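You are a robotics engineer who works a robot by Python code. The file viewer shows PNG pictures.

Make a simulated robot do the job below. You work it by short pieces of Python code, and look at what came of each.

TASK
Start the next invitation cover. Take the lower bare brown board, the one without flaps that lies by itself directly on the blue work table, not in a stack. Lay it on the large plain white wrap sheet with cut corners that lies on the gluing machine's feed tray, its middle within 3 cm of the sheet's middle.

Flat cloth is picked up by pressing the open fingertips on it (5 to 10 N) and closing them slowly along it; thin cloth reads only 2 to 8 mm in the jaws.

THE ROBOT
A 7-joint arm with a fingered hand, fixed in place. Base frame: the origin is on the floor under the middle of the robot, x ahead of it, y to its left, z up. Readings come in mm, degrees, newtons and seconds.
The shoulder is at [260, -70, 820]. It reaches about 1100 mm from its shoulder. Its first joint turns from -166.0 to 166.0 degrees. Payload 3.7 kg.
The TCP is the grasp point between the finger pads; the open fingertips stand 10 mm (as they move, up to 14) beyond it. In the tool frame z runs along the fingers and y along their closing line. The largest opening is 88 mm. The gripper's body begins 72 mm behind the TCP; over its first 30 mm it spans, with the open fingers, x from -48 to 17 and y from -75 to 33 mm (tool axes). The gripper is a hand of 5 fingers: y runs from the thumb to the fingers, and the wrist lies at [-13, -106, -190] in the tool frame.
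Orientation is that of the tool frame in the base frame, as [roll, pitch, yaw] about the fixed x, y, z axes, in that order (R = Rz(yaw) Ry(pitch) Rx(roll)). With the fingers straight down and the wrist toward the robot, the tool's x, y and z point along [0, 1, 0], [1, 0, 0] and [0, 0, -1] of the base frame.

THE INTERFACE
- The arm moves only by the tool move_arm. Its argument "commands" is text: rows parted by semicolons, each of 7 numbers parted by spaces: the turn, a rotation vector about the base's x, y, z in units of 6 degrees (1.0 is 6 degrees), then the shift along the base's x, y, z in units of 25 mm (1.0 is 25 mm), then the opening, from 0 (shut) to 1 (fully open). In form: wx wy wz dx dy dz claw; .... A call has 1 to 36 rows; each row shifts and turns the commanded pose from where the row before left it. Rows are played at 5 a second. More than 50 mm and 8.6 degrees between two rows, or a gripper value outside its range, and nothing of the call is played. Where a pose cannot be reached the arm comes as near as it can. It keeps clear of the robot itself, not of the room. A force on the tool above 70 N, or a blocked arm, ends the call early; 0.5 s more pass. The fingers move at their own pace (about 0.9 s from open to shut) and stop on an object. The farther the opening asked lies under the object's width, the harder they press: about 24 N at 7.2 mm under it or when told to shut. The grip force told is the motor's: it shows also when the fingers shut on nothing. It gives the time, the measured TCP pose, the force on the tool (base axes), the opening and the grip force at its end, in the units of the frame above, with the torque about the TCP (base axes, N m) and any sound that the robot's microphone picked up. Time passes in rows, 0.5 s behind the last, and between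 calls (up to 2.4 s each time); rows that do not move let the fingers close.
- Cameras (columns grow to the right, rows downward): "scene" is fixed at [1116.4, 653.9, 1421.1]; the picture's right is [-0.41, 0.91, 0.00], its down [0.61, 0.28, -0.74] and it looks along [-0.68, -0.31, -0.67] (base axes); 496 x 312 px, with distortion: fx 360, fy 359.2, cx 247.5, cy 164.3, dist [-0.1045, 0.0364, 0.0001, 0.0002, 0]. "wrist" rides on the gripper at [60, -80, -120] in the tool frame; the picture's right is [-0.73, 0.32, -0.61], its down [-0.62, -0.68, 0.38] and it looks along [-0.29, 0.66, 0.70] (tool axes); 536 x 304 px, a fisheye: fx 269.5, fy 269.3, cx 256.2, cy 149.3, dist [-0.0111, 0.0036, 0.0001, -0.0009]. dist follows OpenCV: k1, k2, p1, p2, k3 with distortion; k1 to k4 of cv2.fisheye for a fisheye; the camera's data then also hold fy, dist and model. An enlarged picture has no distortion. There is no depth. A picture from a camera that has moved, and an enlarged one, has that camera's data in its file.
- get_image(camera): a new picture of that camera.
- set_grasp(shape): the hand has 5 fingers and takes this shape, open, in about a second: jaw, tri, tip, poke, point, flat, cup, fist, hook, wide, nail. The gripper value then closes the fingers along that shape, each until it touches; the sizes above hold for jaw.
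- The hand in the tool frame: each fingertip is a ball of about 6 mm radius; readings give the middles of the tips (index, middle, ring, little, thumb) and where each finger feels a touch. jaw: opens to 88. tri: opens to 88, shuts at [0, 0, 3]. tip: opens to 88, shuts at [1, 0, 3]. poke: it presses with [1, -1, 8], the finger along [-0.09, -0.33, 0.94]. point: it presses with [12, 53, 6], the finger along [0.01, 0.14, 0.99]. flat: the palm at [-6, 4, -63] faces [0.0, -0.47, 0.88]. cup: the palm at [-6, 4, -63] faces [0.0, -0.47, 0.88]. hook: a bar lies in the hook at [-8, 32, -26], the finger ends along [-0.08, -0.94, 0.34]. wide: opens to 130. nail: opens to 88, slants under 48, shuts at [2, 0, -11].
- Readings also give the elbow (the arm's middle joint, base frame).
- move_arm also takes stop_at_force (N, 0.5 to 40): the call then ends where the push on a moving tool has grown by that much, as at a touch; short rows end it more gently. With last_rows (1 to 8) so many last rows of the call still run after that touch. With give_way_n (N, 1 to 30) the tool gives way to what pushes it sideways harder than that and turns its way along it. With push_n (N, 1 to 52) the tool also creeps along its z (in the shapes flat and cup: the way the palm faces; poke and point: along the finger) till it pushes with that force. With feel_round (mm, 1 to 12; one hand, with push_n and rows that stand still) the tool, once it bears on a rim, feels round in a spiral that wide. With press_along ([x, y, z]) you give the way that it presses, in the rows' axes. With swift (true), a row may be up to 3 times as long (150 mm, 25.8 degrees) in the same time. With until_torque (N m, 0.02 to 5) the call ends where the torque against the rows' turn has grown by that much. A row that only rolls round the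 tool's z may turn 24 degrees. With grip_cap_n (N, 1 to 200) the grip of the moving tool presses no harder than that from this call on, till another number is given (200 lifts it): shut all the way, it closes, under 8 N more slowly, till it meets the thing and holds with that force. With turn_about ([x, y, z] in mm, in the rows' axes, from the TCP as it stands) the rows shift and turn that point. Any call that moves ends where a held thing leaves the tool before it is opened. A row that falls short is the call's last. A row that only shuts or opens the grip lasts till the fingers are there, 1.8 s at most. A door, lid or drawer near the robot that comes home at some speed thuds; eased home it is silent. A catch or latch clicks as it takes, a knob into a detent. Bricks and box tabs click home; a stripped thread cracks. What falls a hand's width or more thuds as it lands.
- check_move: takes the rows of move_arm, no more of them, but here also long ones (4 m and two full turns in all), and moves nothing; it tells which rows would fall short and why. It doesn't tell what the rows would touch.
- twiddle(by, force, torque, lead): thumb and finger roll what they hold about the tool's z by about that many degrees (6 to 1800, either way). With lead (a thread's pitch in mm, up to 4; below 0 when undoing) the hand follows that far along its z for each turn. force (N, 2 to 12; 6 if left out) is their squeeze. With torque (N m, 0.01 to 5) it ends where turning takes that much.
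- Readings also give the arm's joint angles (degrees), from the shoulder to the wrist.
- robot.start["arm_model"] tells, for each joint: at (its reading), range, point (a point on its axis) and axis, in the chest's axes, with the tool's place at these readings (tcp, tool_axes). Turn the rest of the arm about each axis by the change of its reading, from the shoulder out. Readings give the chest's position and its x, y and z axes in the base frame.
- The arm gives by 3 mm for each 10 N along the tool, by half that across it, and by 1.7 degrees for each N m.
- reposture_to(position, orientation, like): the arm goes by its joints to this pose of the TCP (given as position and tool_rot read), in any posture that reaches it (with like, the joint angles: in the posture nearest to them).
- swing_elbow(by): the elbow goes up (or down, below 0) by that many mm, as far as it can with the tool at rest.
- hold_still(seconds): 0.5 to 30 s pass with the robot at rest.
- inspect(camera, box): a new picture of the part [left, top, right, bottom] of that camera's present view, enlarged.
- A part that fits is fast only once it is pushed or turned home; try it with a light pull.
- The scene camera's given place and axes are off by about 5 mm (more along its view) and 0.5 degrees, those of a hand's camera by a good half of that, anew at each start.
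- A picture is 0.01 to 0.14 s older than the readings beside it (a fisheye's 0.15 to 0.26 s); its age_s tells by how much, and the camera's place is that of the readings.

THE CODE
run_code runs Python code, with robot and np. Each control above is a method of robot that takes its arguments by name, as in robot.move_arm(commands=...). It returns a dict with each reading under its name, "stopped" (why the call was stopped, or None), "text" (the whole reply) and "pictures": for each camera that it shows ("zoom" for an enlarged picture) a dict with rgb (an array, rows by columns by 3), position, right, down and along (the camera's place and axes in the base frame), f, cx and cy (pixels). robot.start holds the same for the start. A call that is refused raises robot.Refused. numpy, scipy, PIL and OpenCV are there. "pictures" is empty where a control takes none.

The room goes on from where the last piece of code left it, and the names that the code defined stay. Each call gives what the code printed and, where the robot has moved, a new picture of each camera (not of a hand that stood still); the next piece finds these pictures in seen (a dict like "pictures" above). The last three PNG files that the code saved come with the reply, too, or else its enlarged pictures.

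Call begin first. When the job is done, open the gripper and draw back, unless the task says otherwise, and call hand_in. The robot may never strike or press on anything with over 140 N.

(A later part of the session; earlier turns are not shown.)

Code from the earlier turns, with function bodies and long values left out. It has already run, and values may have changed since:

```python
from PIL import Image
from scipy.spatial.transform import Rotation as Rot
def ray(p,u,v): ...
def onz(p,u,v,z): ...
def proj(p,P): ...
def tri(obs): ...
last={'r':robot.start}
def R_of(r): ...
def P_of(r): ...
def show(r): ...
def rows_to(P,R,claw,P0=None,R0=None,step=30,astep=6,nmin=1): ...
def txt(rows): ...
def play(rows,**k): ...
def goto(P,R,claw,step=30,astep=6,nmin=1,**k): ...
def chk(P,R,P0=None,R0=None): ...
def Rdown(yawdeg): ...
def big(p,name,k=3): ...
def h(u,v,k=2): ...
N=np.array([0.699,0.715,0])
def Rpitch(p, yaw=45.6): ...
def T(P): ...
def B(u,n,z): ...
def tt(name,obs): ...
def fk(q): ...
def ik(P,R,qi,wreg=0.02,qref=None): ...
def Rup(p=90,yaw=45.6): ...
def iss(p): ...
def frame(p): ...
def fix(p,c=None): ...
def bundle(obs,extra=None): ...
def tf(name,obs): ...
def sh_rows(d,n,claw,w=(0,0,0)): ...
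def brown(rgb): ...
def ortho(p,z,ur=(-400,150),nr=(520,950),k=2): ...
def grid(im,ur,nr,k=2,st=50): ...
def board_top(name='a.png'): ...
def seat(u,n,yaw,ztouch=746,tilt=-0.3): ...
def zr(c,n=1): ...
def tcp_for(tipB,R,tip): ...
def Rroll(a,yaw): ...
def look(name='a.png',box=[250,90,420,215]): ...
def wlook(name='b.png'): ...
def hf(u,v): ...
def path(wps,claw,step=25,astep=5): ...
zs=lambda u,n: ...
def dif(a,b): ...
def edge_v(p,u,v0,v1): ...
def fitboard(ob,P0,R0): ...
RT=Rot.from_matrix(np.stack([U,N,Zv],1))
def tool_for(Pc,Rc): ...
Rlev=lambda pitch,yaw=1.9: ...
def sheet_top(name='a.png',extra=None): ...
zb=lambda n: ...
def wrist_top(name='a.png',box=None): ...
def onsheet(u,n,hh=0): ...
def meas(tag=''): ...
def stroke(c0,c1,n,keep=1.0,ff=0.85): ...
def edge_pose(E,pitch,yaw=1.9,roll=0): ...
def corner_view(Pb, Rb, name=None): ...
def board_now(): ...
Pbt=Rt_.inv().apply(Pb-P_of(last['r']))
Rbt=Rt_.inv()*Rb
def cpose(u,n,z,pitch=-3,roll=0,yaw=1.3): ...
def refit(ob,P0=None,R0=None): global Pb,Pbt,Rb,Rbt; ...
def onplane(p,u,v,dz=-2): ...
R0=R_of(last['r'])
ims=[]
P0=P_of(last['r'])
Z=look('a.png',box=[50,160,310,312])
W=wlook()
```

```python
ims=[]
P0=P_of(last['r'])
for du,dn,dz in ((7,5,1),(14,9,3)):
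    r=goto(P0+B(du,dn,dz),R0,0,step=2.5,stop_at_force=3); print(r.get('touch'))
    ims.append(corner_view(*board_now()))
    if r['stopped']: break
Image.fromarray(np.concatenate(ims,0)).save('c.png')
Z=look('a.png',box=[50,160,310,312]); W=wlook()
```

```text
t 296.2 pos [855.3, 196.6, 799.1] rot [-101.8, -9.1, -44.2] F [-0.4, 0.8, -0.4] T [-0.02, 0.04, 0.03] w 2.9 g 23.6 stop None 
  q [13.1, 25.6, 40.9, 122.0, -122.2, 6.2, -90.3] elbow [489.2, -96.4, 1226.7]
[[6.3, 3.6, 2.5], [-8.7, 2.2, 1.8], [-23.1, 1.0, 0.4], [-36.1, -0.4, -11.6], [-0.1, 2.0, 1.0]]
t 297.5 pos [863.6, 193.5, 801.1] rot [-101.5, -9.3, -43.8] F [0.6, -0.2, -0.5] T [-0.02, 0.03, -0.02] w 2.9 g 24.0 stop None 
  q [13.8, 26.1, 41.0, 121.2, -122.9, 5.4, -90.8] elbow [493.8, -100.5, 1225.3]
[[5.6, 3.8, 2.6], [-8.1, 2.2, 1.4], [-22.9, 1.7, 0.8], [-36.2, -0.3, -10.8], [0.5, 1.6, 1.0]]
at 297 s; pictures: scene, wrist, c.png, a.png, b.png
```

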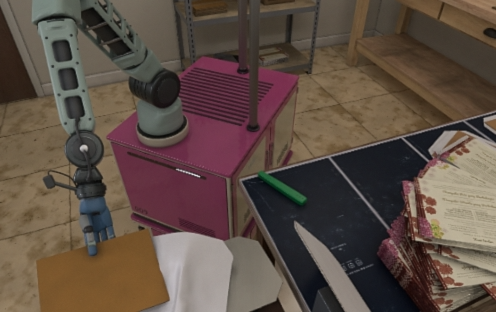

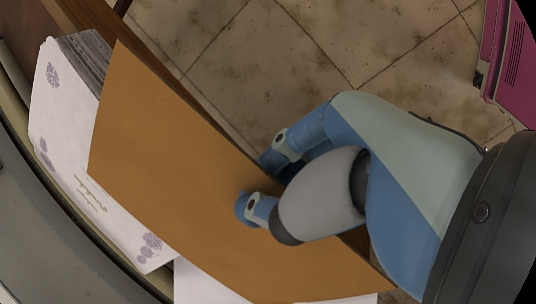

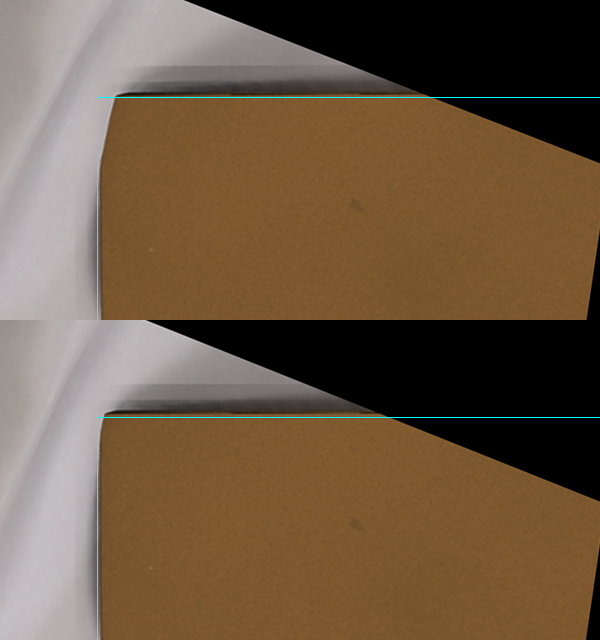

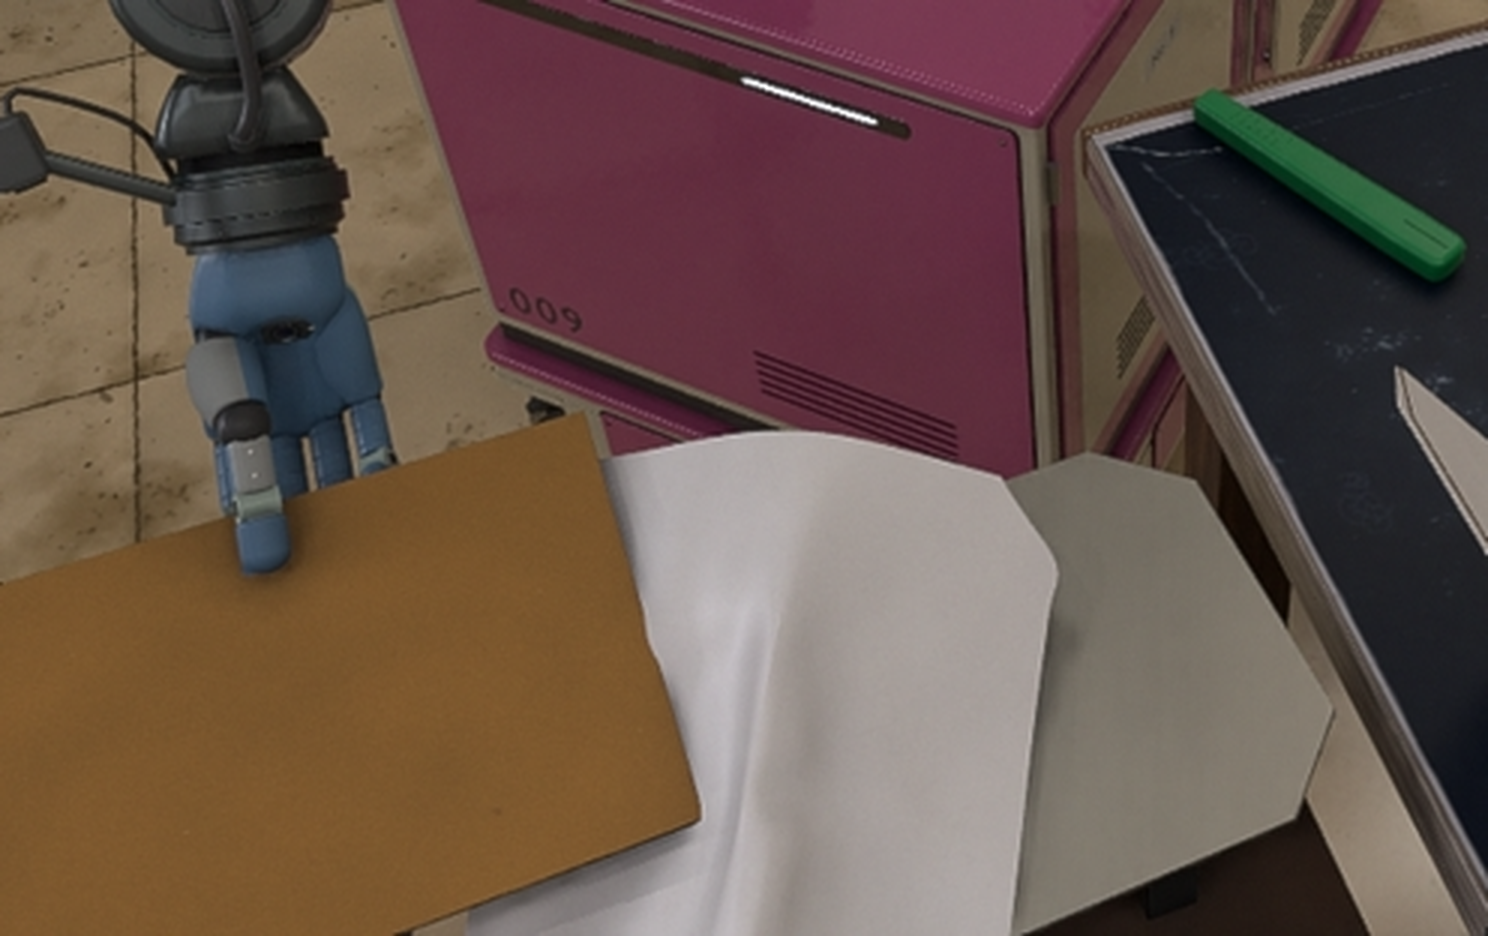

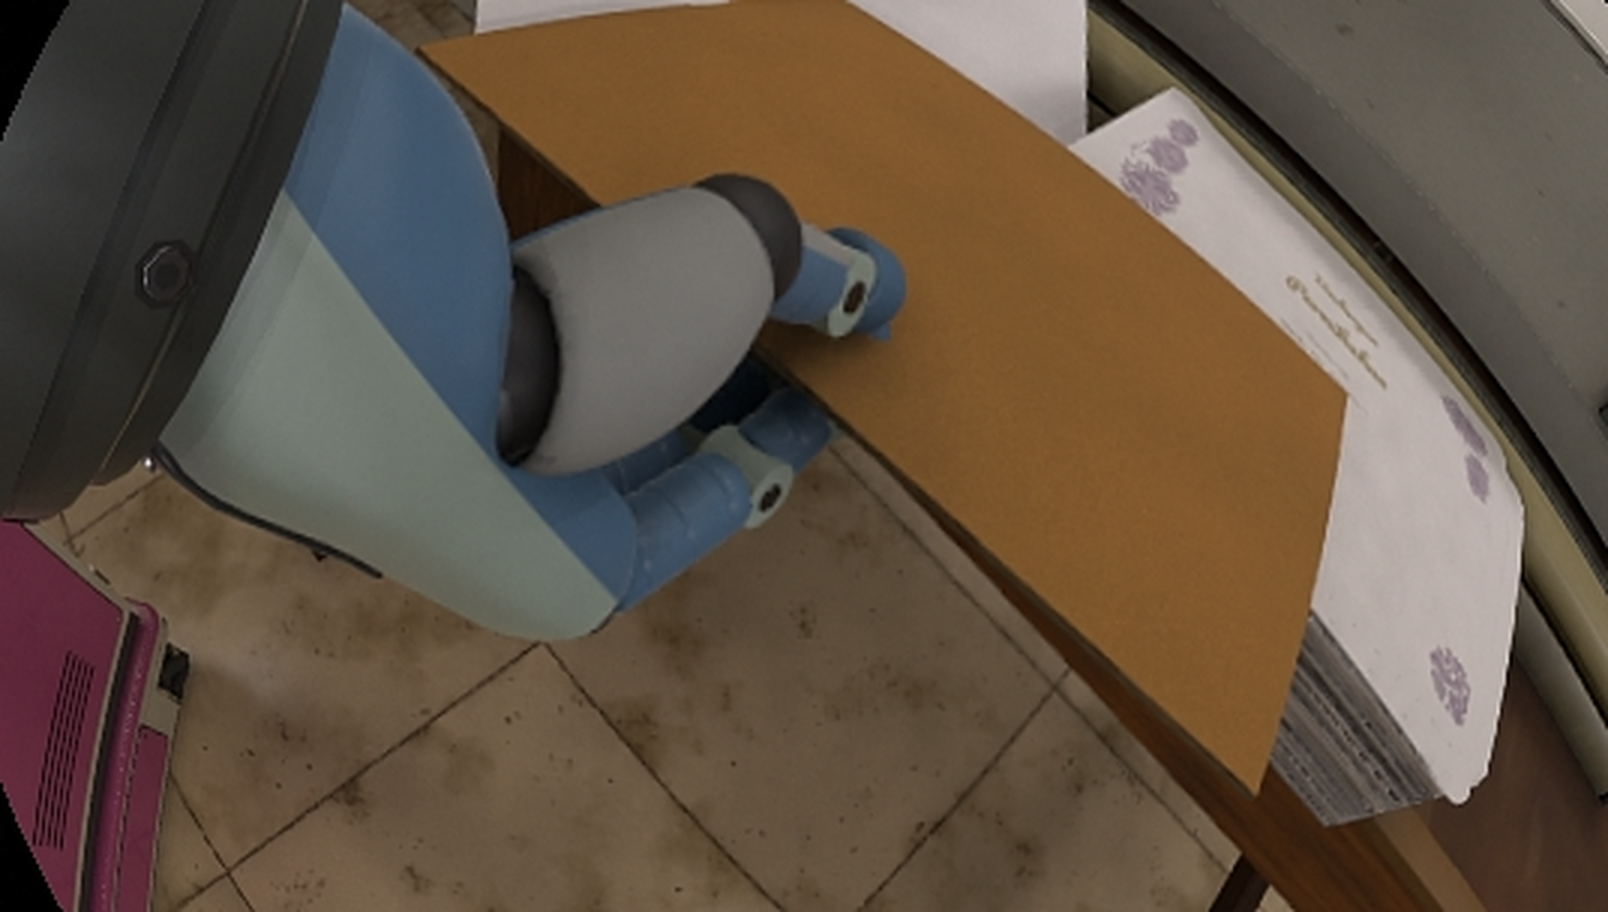

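```python
Pb,Rb=board_now(); H=Pb+Rb.apply([-115.7,30,0]); print('hook',T(H))
def about(H,rotv,d):
    Rr=Rot.from_rotvec(rotv,degrees=True); P=P_of(last['r']); return H+Rr.apply(P-H)+d,Rr*R_of(last['r'])
P1,R1=about(H,-N*18,np.array([0,0,4.]))
print(T(P1),R1.as_euler('xyz',degrees=True))
rows=rows_to(P1,R1,0,step=5,astep=2); c=robot.check_move(commands=txt(rows)); print(c['text'][:30])
r=play(rows)
Za_=look('c.png',box=[50,160,310,312])
r=goto(P_of(r)+B(4,0,22),None,0,step=4); print(r.get('touch'))
Z=look('a.png',box=[50,160,310,312]); W=wlook()
```

```text
hook [358.  830.8 785.1]
[471.2 742.  842.7] [-101.7  -27.3  -43.7]
every row is in reach
fingerti
t 299.7 pos [855.4, 201.1, 842.2] rot [-101.6, -27.2, -44.0] F [0.2, 0.8, -0.1] T [-0.02, 0.0, -0.04] w 2.7 g 24.4 stop None 
  q [3.7, 19.6, 34.4, 123.3, -120.3, 17.4, -97.8] elbow [450.0, -58.7, 1248.3]
t 301.6 pos [859.0, 199.0, 864.5] rot [-101.7, -27.2, -43.9] F [-0.5, -0.2, -0.2] T [-0.02, 0.02, -0.02] w 2.7 g 24.2 stop None 
  q [1.3, 17.0, 30.8, 122.0, -113.0, 13.9, -104.4] elbow [429.4, -55.2, 1255.4]
[[5.3, 2.7, 2.7], [-8.6, 2.0, 2.0], [-22.6, 1.0, -0.5], [-35.6, 0.0, -10.6], [-0.2, 0.8, 1.0]]
at 302 s; pictures: scene, wrist, c.png, a.png, b.png
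```

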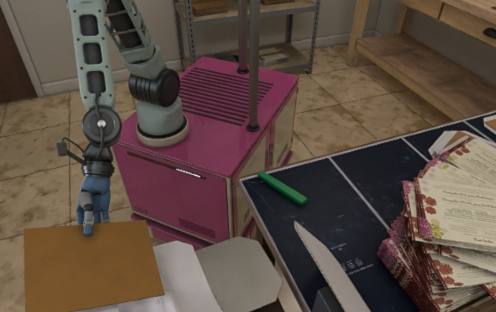

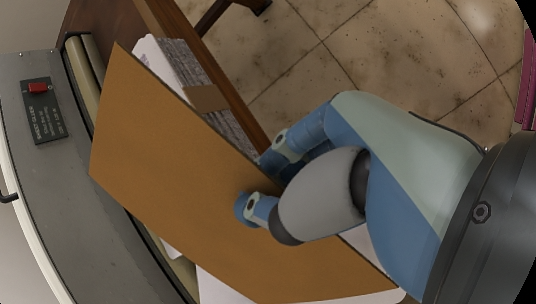

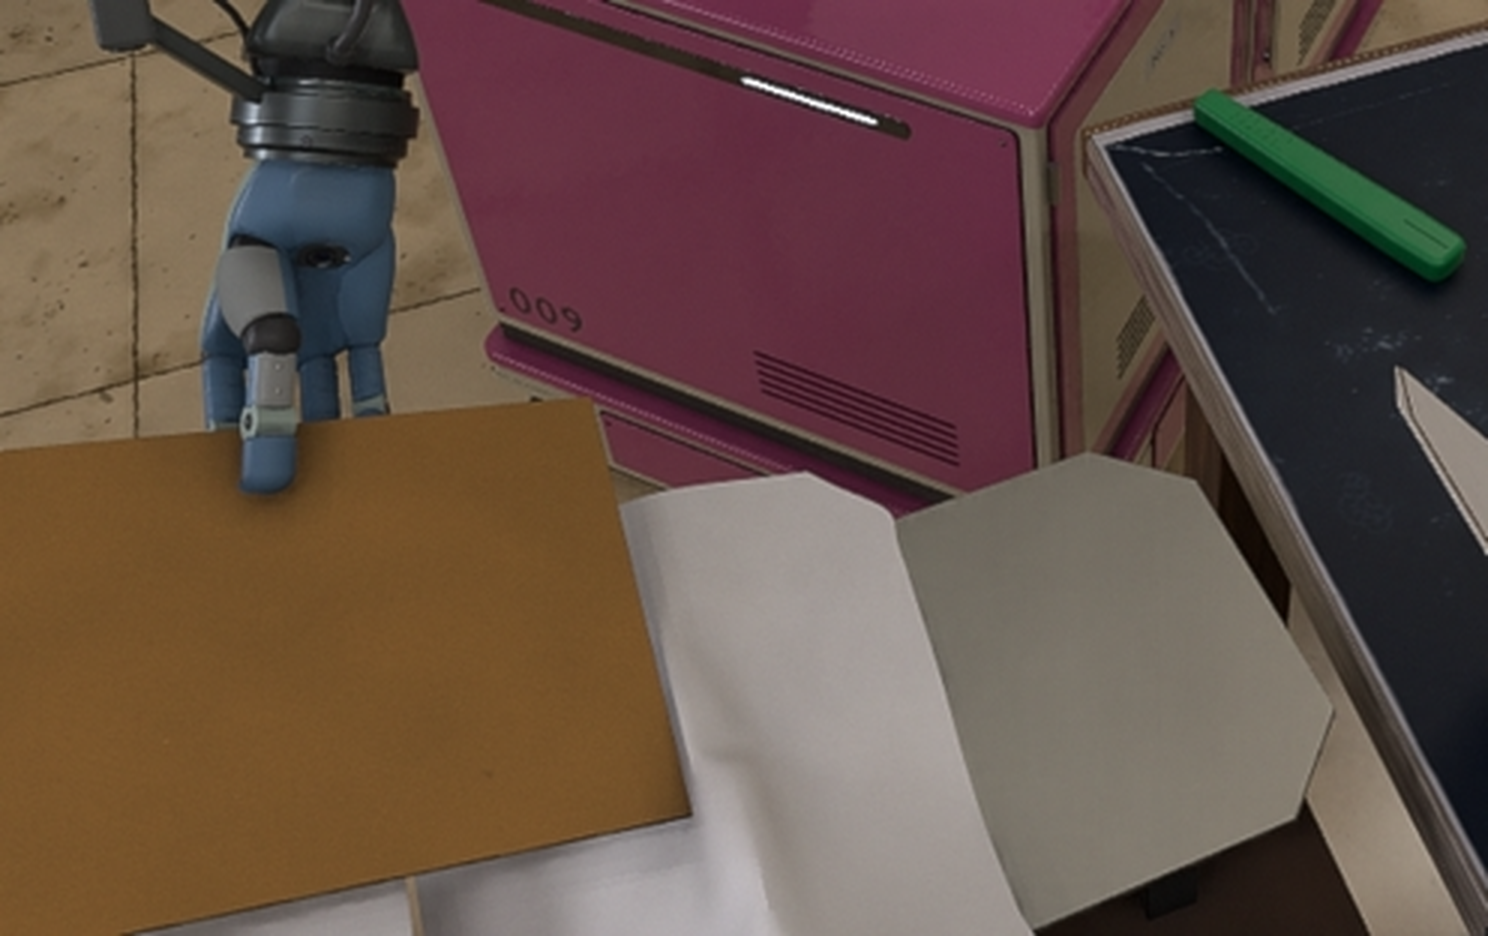

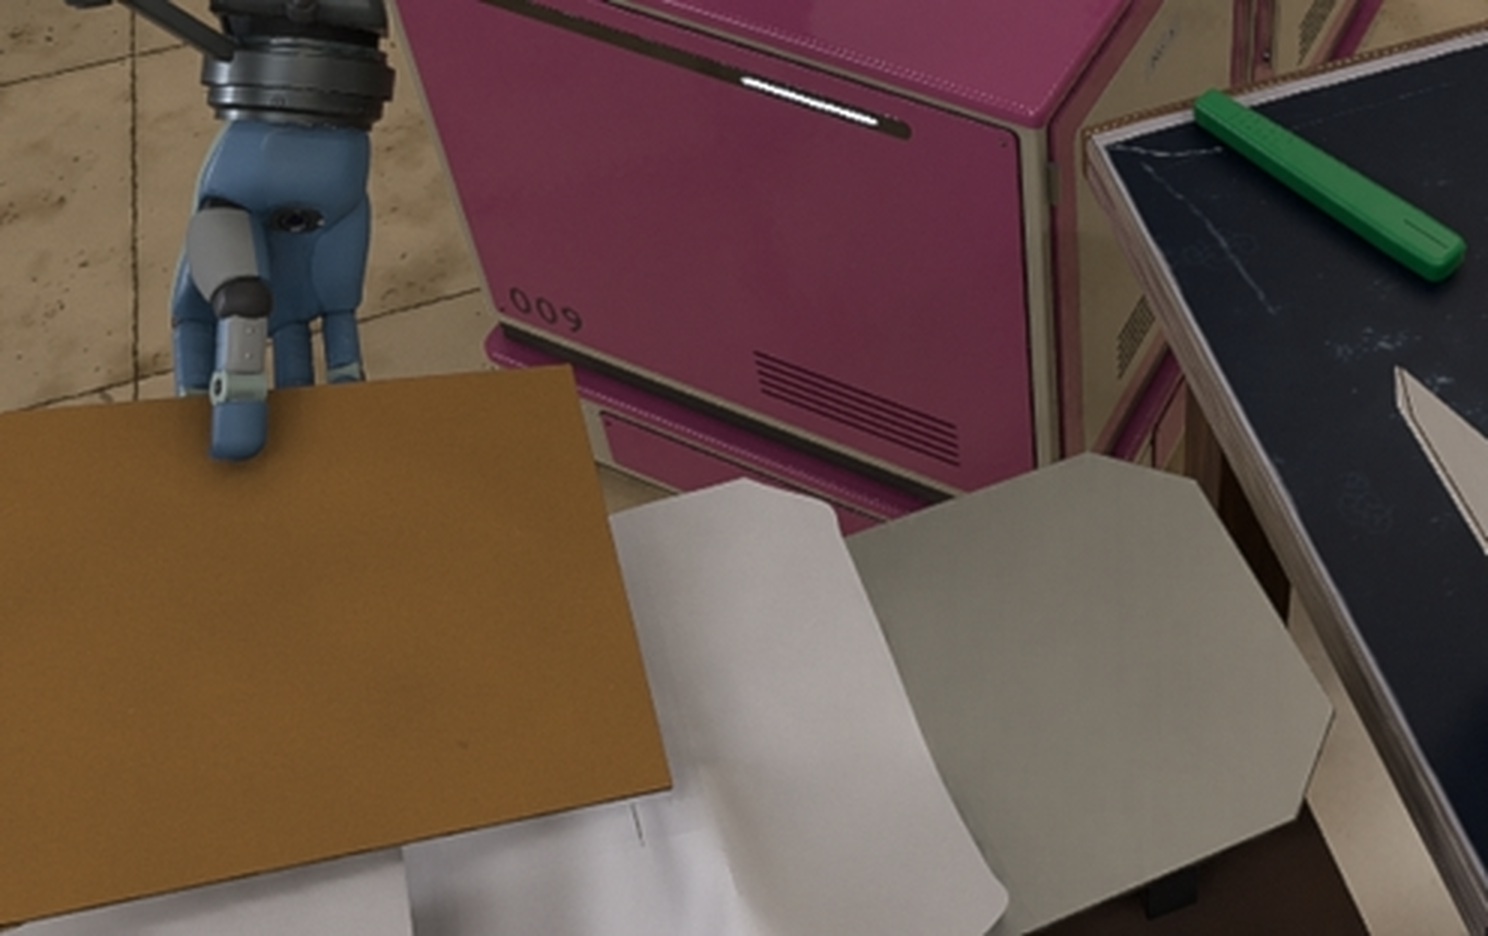

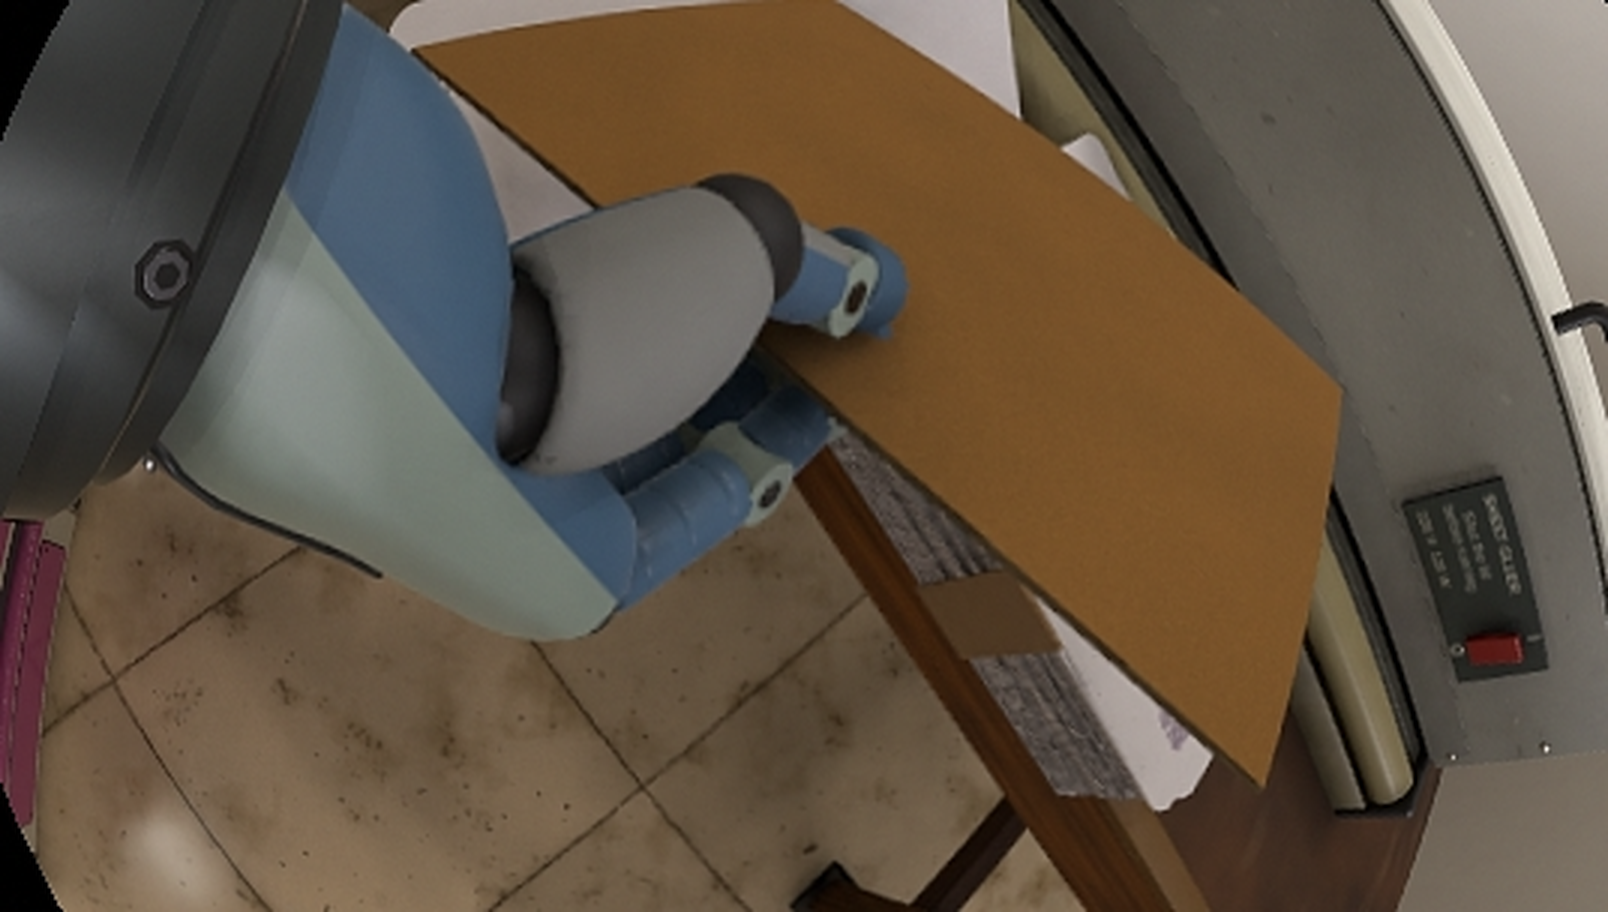

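```python
import inspect as _i
r=robot.hold_still(seconds=0.5); print(r['text'])
a=robot.get_image(camera='scene'); b=robot.get_image(camera='wrist')
from PIL import Image
Image.fromarray(a['pictures']['scene']['rgb']).resize((1488,936),Image.LANCZOS).save('s.png')
Image.fromarray(b['pictures']['wrist']['rgb']).resize((1608,912),Image.LANCZOS).save('w.png')
```

```text
time: 302.1
position: [859.2, 198.8, 864.4]
tool_rot: [-101.6, -27.2, -44.0]
contact_force: [-0.4, -0.4, -0.8]
mean force: [0.12, 0.26, -0.62]
ft_torque: [-0.03, 0.01, -0.02]
width: 2.7
grip_force: 23.9
shape: jaw
fingertips: [[4.6, 5.8, 3.0], [-9.2, 6.2, 1.9], [-23.0, 5.0, -0.2], [-35.7, 4.6, -9.3], [0.7, -3.2, 1.1]]
touch: [[4.7, 3.0, 3.2], [-9.3, 1.7, 1.8], [-23.1, 0.8, -0.3], [-36.0, -0.3, -11.7], [-0.1, 1.6, 1.1]]
joint angles: [1.4, 17.0, 30.8, 122.0, -113.0, 14.0, -104.3]
elbow: [429.4, -55.2, 1255.4]
chest position: [260.8, 0.8, 818.6]
chest axes: [[1.0, 0.0, -0.0011], [0.0, 1.0, 0.0], [0.0011, 0.0, 1.0]]
stops so far: 1, the hardest at 103 N
at 302 s; pictures: scene, wrist, s.png, w.png
```

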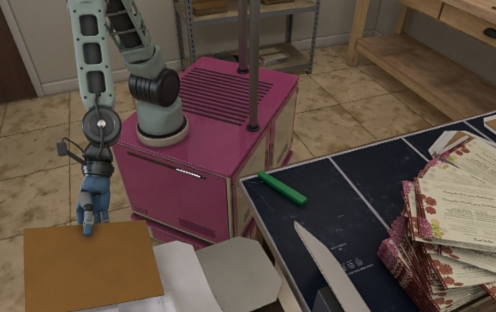

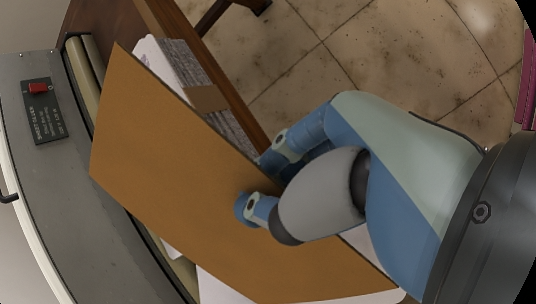

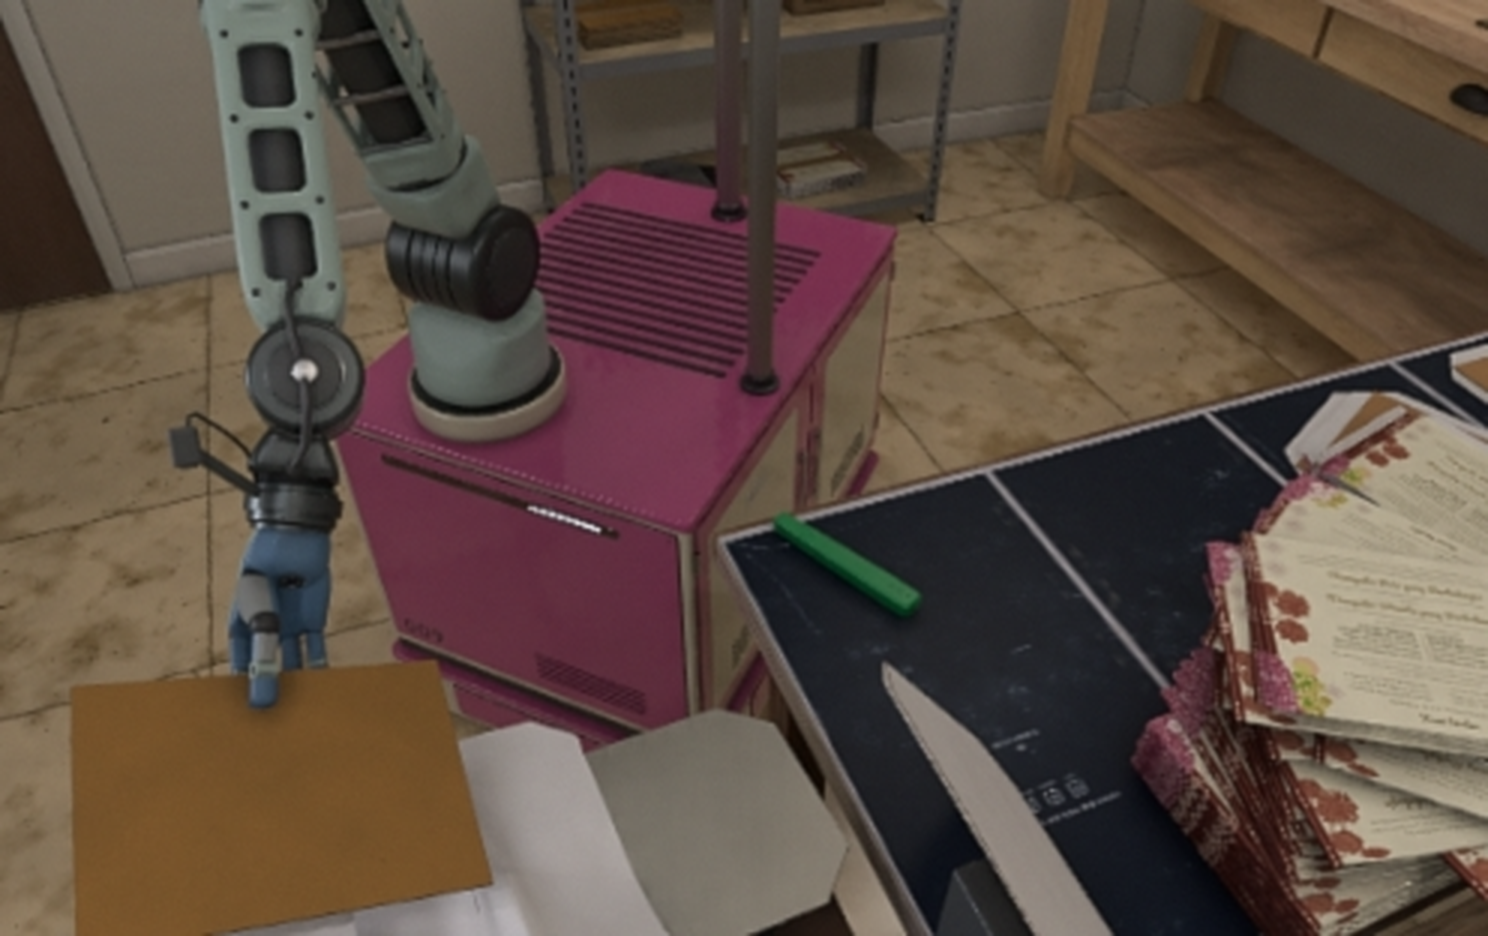

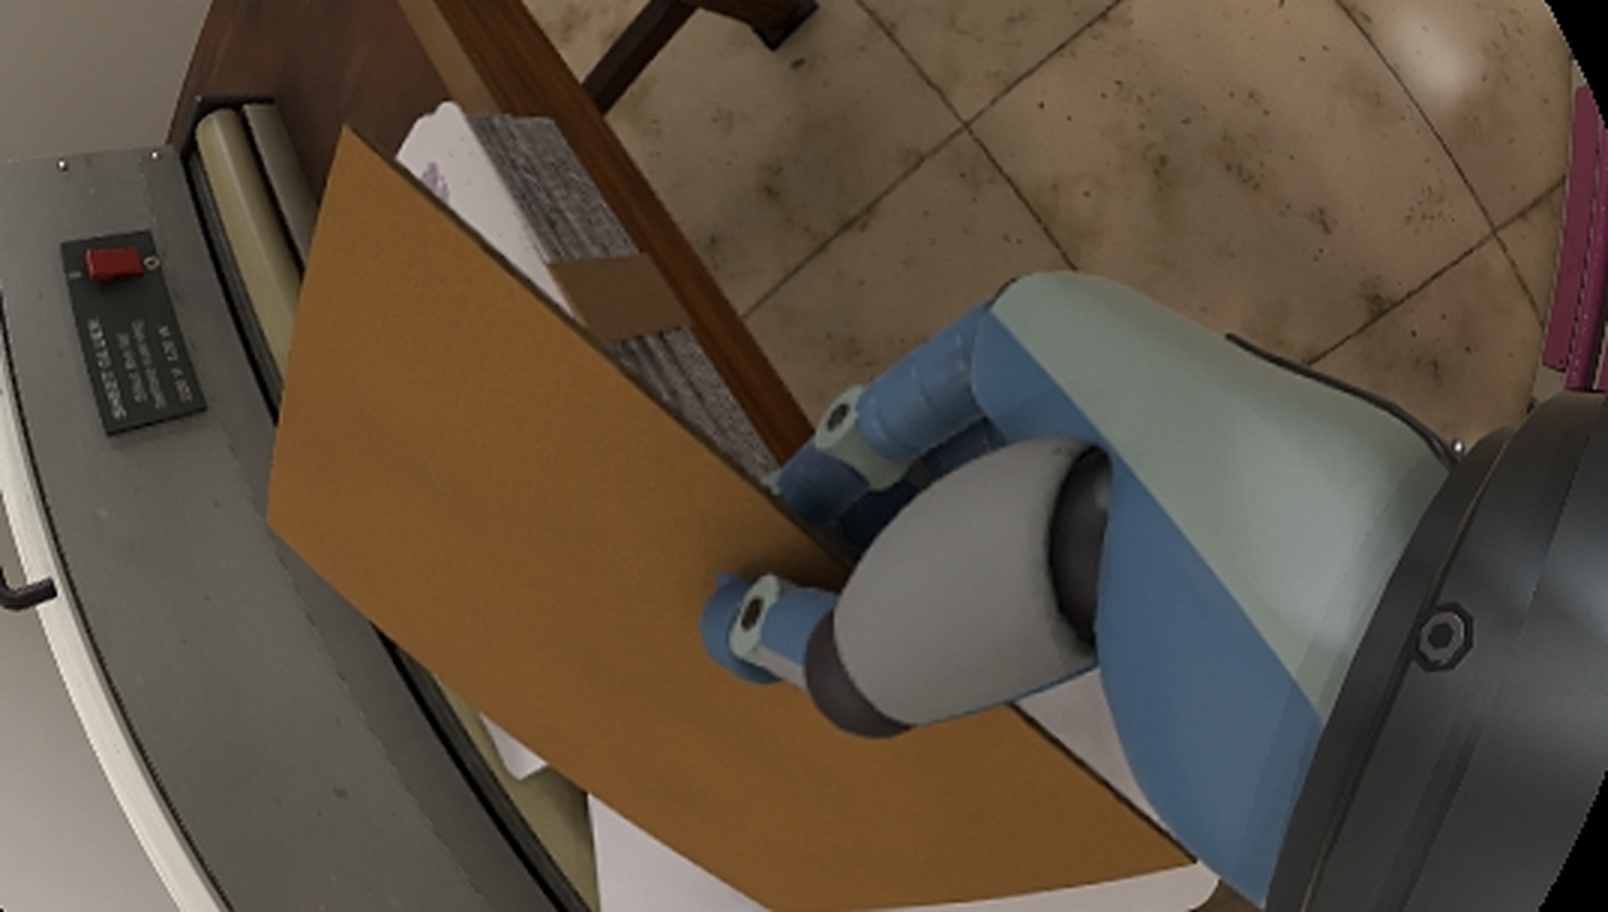

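```python
Pc,Rc=board_now(); print(T(Pc),(RT.inv()*Rc).as_euler('xyz',degrees=True))
P1,R1=cpose(T(Pc)[0],T(Pc)[1]-10,T(Pc)[2]+45,pitch=-3,roll=-10,yaw=1.3)
r=play(path([(P1,R1)],0,step=10,astep=3))
Z=look('a.png',[0,190,260,312]); W=wlook()
```

```text
[470.3 807.1 855.2] [ -8.9 -20.1   2.6]
t 303.4 pos [852.3, 190.2, 902.7] rot [-96.1, -16.9, -45.7] F [-0.5, -0.7, -0.1] T [-0.04, 0.03, -0.04] w 1.9 g 23.4 stop None 
  q [14.1, 14.0, 40.4, 121.8, -118.5, 3.7, -93.2] elbow [405.4, -75.6, 1264.6]
at 303 s; pictures: scene, wrist, a.png, b.png
```

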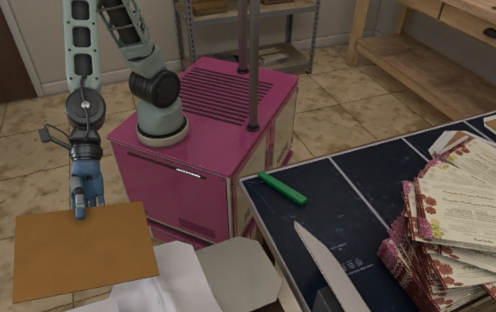

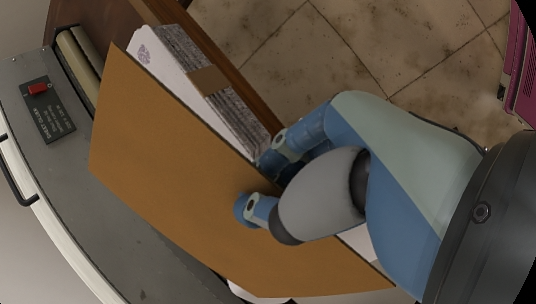

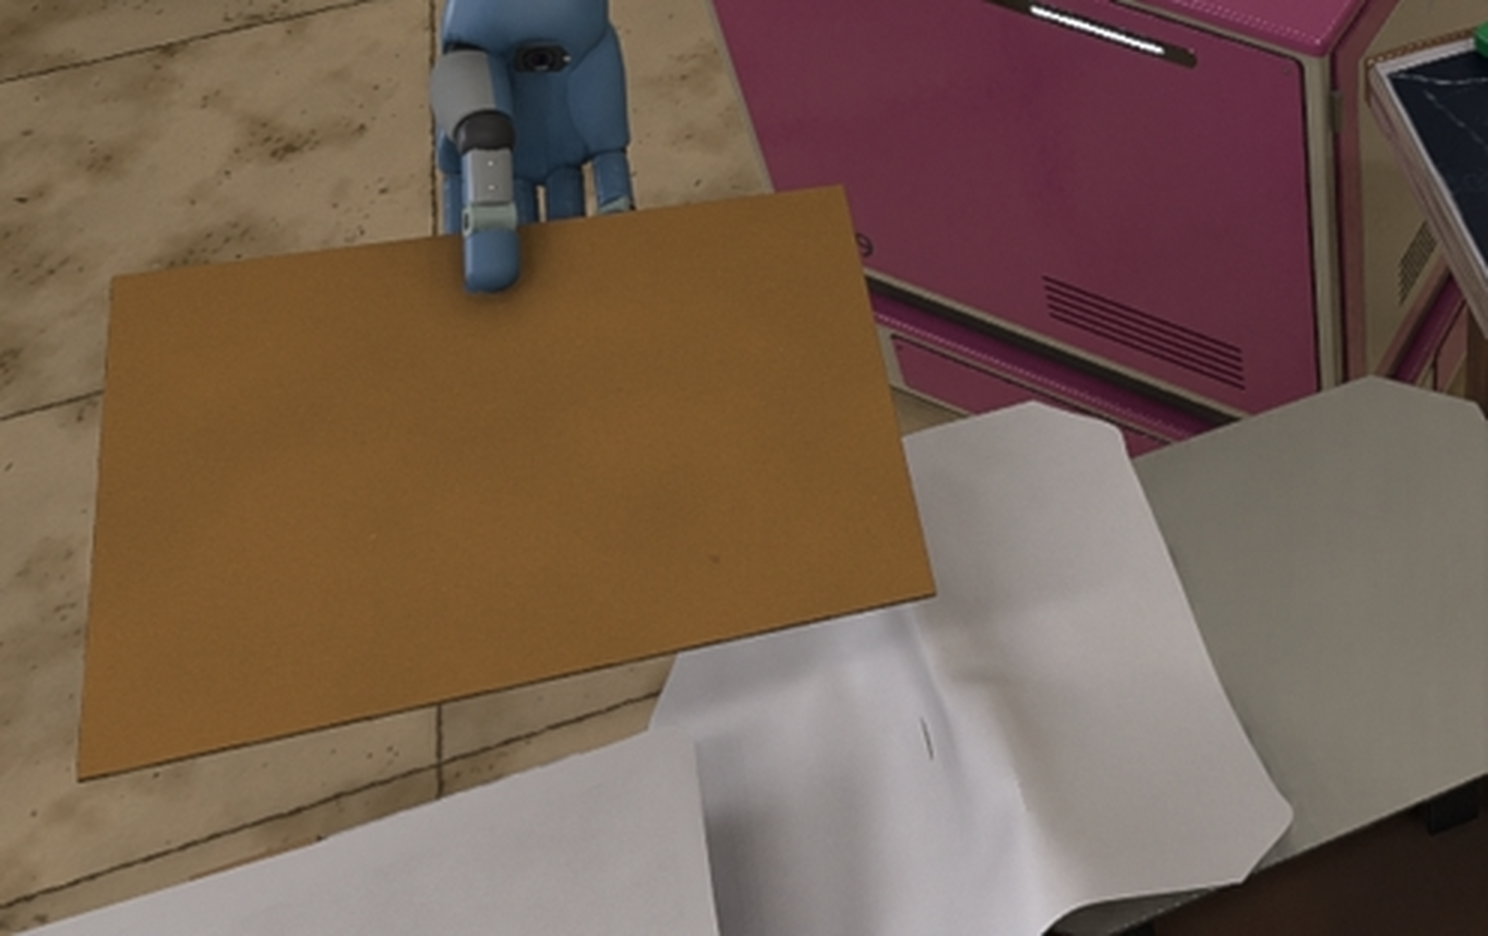

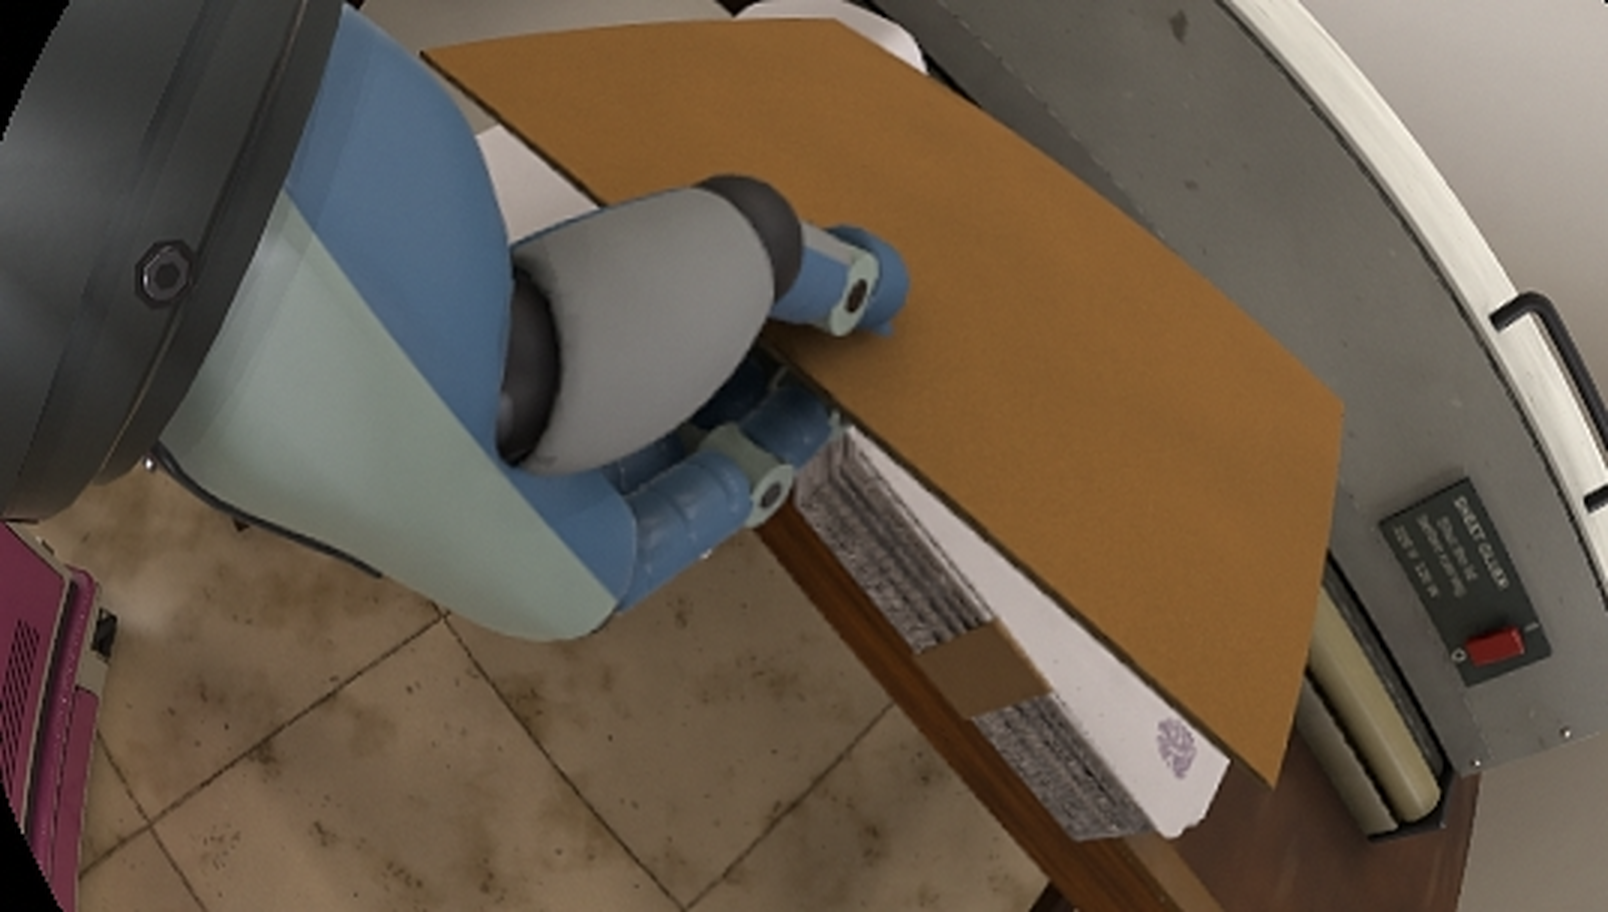

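```python
wps=[cpose(380,795,905,-3,0,1.3),cpose(257,795,905,-3,0,1.3),cpose(100,760,905,-3,0,1.3),cpose(-120,720,895,-3,0,1.3)]
rows=path(wps,0,step=25,astep=4); print(len(rows))
print(robot.check_move(commands=txt(rows[:36]))['text'])
print(Pbt,Rbt.as_euler('xyz',degrees=True))
```

```text
25
would fall short: row 19, 21, 22, 23, 24, 25 (row 19: the arm would meet the robot's body; short by 25.0 mm and 0.0 degrees; another posture of the arm reaches the last pose)
fingertips at the last pose, as now bent (base frame): [[381.0, 544.0, 891.0], [372.0, 555.0, 889.0], [361.0, 563.0, 888.0], [344.0, 565.0, 888.0], [377.0, 548.0, 899.0]]
[-8.  -6.9 64.3] [93.5 -3.4  6.5]
at 303 s; pictures: scene, wrist
```

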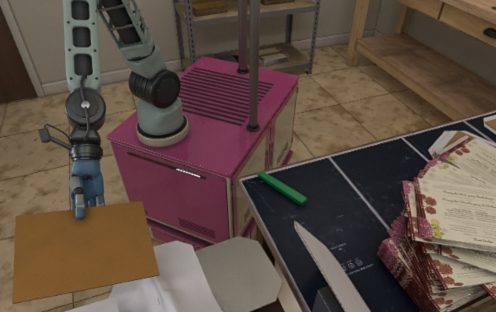

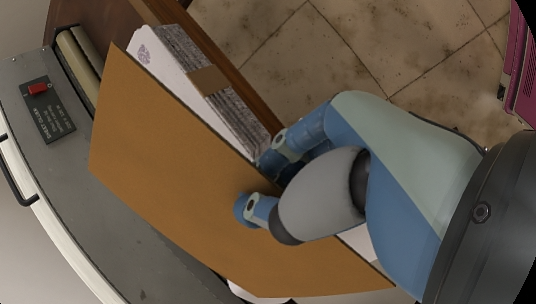

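```python
rows=path(wps[:2],0,step=20,astep=3); r=play(rows)
rows=path(wps[2:],0,step=25,astep=4); print(robot.check_move(commands=txt(rows[:36]))['text'])
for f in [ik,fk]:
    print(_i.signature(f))
print(robot.start['arm_model'])
```

```text
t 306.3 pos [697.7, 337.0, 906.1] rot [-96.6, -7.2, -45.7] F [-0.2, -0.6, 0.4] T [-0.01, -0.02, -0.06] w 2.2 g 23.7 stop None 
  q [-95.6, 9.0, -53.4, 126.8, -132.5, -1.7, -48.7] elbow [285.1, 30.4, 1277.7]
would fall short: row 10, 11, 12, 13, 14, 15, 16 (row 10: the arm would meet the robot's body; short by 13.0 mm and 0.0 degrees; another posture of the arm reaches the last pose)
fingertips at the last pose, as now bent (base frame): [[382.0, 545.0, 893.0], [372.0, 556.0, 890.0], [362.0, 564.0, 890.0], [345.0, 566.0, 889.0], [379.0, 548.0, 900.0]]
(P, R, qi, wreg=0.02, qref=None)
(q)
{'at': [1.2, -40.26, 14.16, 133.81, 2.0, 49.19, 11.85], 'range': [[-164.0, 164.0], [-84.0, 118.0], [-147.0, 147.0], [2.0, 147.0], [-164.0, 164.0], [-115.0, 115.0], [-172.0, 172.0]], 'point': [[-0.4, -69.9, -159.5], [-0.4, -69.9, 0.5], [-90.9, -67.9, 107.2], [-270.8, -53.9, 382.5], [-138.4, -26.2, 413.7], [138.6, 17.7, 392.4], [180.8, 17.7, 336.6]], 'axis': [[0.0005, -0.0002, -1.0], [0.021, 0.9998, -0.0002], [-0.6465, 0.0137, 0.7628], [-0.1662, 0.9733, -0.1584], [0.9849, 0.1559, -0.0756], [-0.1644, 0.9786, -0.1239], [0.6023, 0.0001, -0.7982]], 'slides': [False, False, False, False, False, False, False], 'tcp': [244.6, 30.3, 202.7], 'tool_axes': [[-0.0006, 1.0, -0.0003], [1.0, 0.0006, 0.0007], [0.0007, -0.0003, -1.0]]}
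at 306 s; pictures: scene, wrist
```

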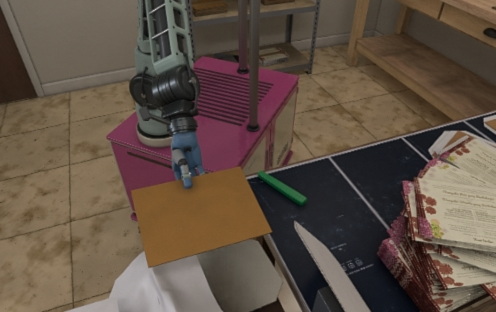

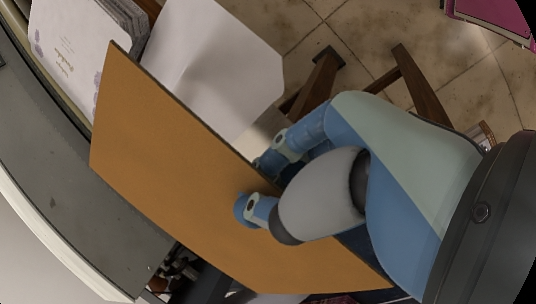

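```python
q0=np.array(last['r']['joint angles']); print(fk(q0))
for tgt in [cpose(257,795,960,-3,0,1.3),cpose(100,740,990,-3,0,1.3),cpose(-120,700,960,-3,0,1.3)]:
    for qi in [[40,18,95,122,-85,20,-100],[10,14,40,122,-118,4,-93],[0,10,30,122,-90,10,-100],[-40,10,0,125,-130,-2,-50]]:
        out=ik(tgt[0],tgt[1],np.array(qi,float))
        print(np.round(T(tgt[0])),out if not isinstance(out,np.ndarray) else np.round(out,1))
```

```text
(array([ 505.8,   30.3, 1021.5]), array([[-0.,  1.,  0.],
       [ 1.,  0., -0.],
       [-0.,  0., -1.]]), array([[ 260.8,  -69.9,  659.3],
       [ 260.8,  -69.9,  819.3],
       [ 170.3,  -67.9,  926. ],
       [  -9.6,  -53.9, 1201.3],
       [ 122.8,  -26.2, 1232.5],
       [ 399.8,   17.7, 1211.2],
       [ 442. ,   17.7, 1155.4]]))
[263. 730. 961.] (array([ 31.9,  47.4, 107.2, 115.4,  12.8, -61.8, -32. ]), np.float64(0.02326691200844723))
[263. 730. 961.] (array([-37.2,  10.6,  11.7, 115.5, -50.8, -11.7,  47.1]), np.float64(0.021199480749451428))
[263. 730. 961.] (array([-35.1,   4.2,   8.8, 115.5, -47. ,  -4.5,  46.3]), np.float64(0.022458368972818176))
[263. 730. 961.] (array([-38.3,  14.6,  13.6, 115.5, -53.6, -16.3,  48.1]), np.float64(0.011355700310166396))
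[106. 675. 991.] (array([ 20.8,  51.7, 119.1, 115.6,  -7.7, -78.8,   2.5]), np.float64(0.019108550712535803))
[106. 675. 991.] (array([-54.5,  -9.8,  -3.2, 115.6, -56. ,   2.1,  70.3]), np.float64(0.02184619773231782))
[106. 675. 991.] (array([-51.6, -14.9,  -5.6, 115.6, -52.5,   8.3,  69.1]), np.float64(0.023093226190782773))
[106. 675. 991.] (array([-58. ,  -3.3,  -0.3, 115.6, -61. ,  -5.5,  72.8]), np.float64(0.015171992180966693))
[-114.  635.  961.] (array([ -8.2,  38.4, 116.6, 104.1, -14.1, -97.3,  26.3]), np.float64(0.020735277660984305))
[-114.  635.  961.] (array([-66. , -24.5,  -0.7, 104.2, -63.3,   7.1, 102.9]), np.float64(0.02487654239714724))
[-114.  635.  961.] (array([-63.3, -30. ,  -5. , 104.2, -58.3,  13.6, 100.7]), np.float64(0.025795795896411008))
[-114.  635.  961.] (array([-67.6, -20.6,   2.1, 104.2, -67.1,   2.8, 104.9]), np.float64(0.019281116743734332))
at 306 s; pictures: none, as the robot has not moved
```

```python
q0=np.array(robot.start['arm_model']['at']); qc=np.array(last['r']['joint angles']); print(fk(qc)[0], P_of(last['r']))
for tgt in [cpose(257,795,960,-3,0,1.3),cpose(100,740,990,-3,0,1.3),cpose(-120,700,960,-3,0,1.3)]:
    for qi in [[40,18,95,122,-85,20,-100],[10,14,40,122,-118,4,-93],[0,10,30,122,-90,10,-100],[-40,10,0,125,-130,-2,-50]]:
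        q,e=ik(tgt[0],tgt[1],np.array(qi,float))
        pts_=[fk(qc+(q-qc)*s) for s in np.linspace(0,1,11)]
        PP=np.array([T(p[0]) for p in pts_]); ang=max(np.degrees((Rot.from_matrix(p[1])*tgt[1].inv()).magnitude()) for p in pts_)
        print(np.round(T(tgt[0])),np.round(q,1),round(e,2),'min',PP.min(0).round(),'max',PP.max(0).round(),'ang',round(ang))
```

```text
[698.2 336.8 907.2] [697.7 337.  906.1]
[263. 730. 961.] [  32.1   20.6   91.8  122.5  -77.9   30.5 -114.5] 0.01 min [246. 729. 850.] max [264. 762. 961.] ang 4
[263. 730. 961.] [  32.2   17.    89.5  122.5  -74.3   26.6 -116.5] 0.02 min [252. 729. 865.] max [264. 759. 961.] ang 3
[263. 730. 961.] [   4.9    2.9   52.5  122.5  -44.1   12.6 -141. ] 0.06 min [263. 729. 907.] max [275. 745. 961.] ang 3
[263. 730. 961.] [-122.7   10.6  -83.4  122.4 -146.4  -11.   -33.7] 0.05 min [262. 729. 907.] max [264. 732. 961.] ang 0
[106. 675. 991.] [  29.3   11.3  106.5  122.6  -68.2   39.1 -105.6] 0.01 min [106. 675. 893.] max [264. 753. 991.] ang 4
[106. 675. 991.] [ -17.9   -3.9   49.3  122.6  -48.    25.6 -121.2] 0.03 min [106. 675. 907.] max [264. 741. 994.] ang 8
[106. 675. 991.] [ -23.1   -3.5   44.4  122.6  -49.    26.  -120.4] 0.02 min [106. 675. 907.] max [264. 741. 993.] ang 8
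[106. 675. 991.] [ -58.9   -2.5   10.   122.6  -52.9   27.8 -117.2] 0.04 min [106. 675. 907.] max [264. 741. 991.] ang 8
[-114.  635.  961.] [  40.8  -16.1  127.9  111.2  -42.4   36.1 -105.7] 0.01 min [-114.  635.  907.] max [ 264.  749. 1094.] ang 22
[-114.  635.  961.] [-44.1  19.2  61.5 111.2 -73.5  60.9 -85.3] 0.01 min [-114.  635.  907.] max [264. 769. 961.] ang 12
[-114.  635.  961.] [-50.3  16.3  52.8 111.2 -70.5  57.2 -86.7] 0.01 min [-114.  635.  907.] max [264. 767. 961.] ang 12
[-114.  635.  961.] [-67.8  12.4  31.1 111.2 -65.   51.2 -89.7] 0.02 min [-114.  635.  907.] max [264. 764. 962.] ang 13
at 306 s; pictures: none, as the robot has not moved
```

```python
def repost(P,R,like):
    r=robot.reposture_to(position=[float(x) for x in P],orientation=[float(x) for x in R.as_euler('xyz',degrees=True)],like=[float(x) for x in like]); last['r']=r; show(r); return r
P1,R1=cpose(257,795,980,-3,0,1.3)
repost(P1,R1,[4.9,2.9,52.5,122.5,-44,12.6,-141])
repost(P1,R1,[32,20.6,91.8,122.5,-78,30.5,-114.5])
wps=[cpose(100,755,940,-3,0,1.3),cpose(-120,700,895,-3,0,1.3),cpose(-183,628,860,-3,0,1.3),cpose(-183,628,760,-3,0,1.3)]
rows=path(wps,0,step=25,astep=4); print(len(rows)); print(robot.check_move(commands=txt(rows[:36]))['text'])
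```

```text
Traceback (most recent call last):
  File "code88", line 4, in <module>
    repost(P1,R1,[4.9,2.9,52.5,122.5,-44,12.6,-141])
    ~~~~~~^^^^^^^^^^^^^^^^^^^^^^^^^^^^^^^^^^^^^^^^^^
  File "code88", line 2, in repost
    r=robot.reposture_to(position=[float(x) for x in P],orientation=[float(x) for x in R.as_euler('xyz',degrees=True)],like=[float(x) for x in like]); last['r']=r; show(r); return r
Refused: it found no way there; nothing moved
at 306 s; pictures: scene, wrist
```

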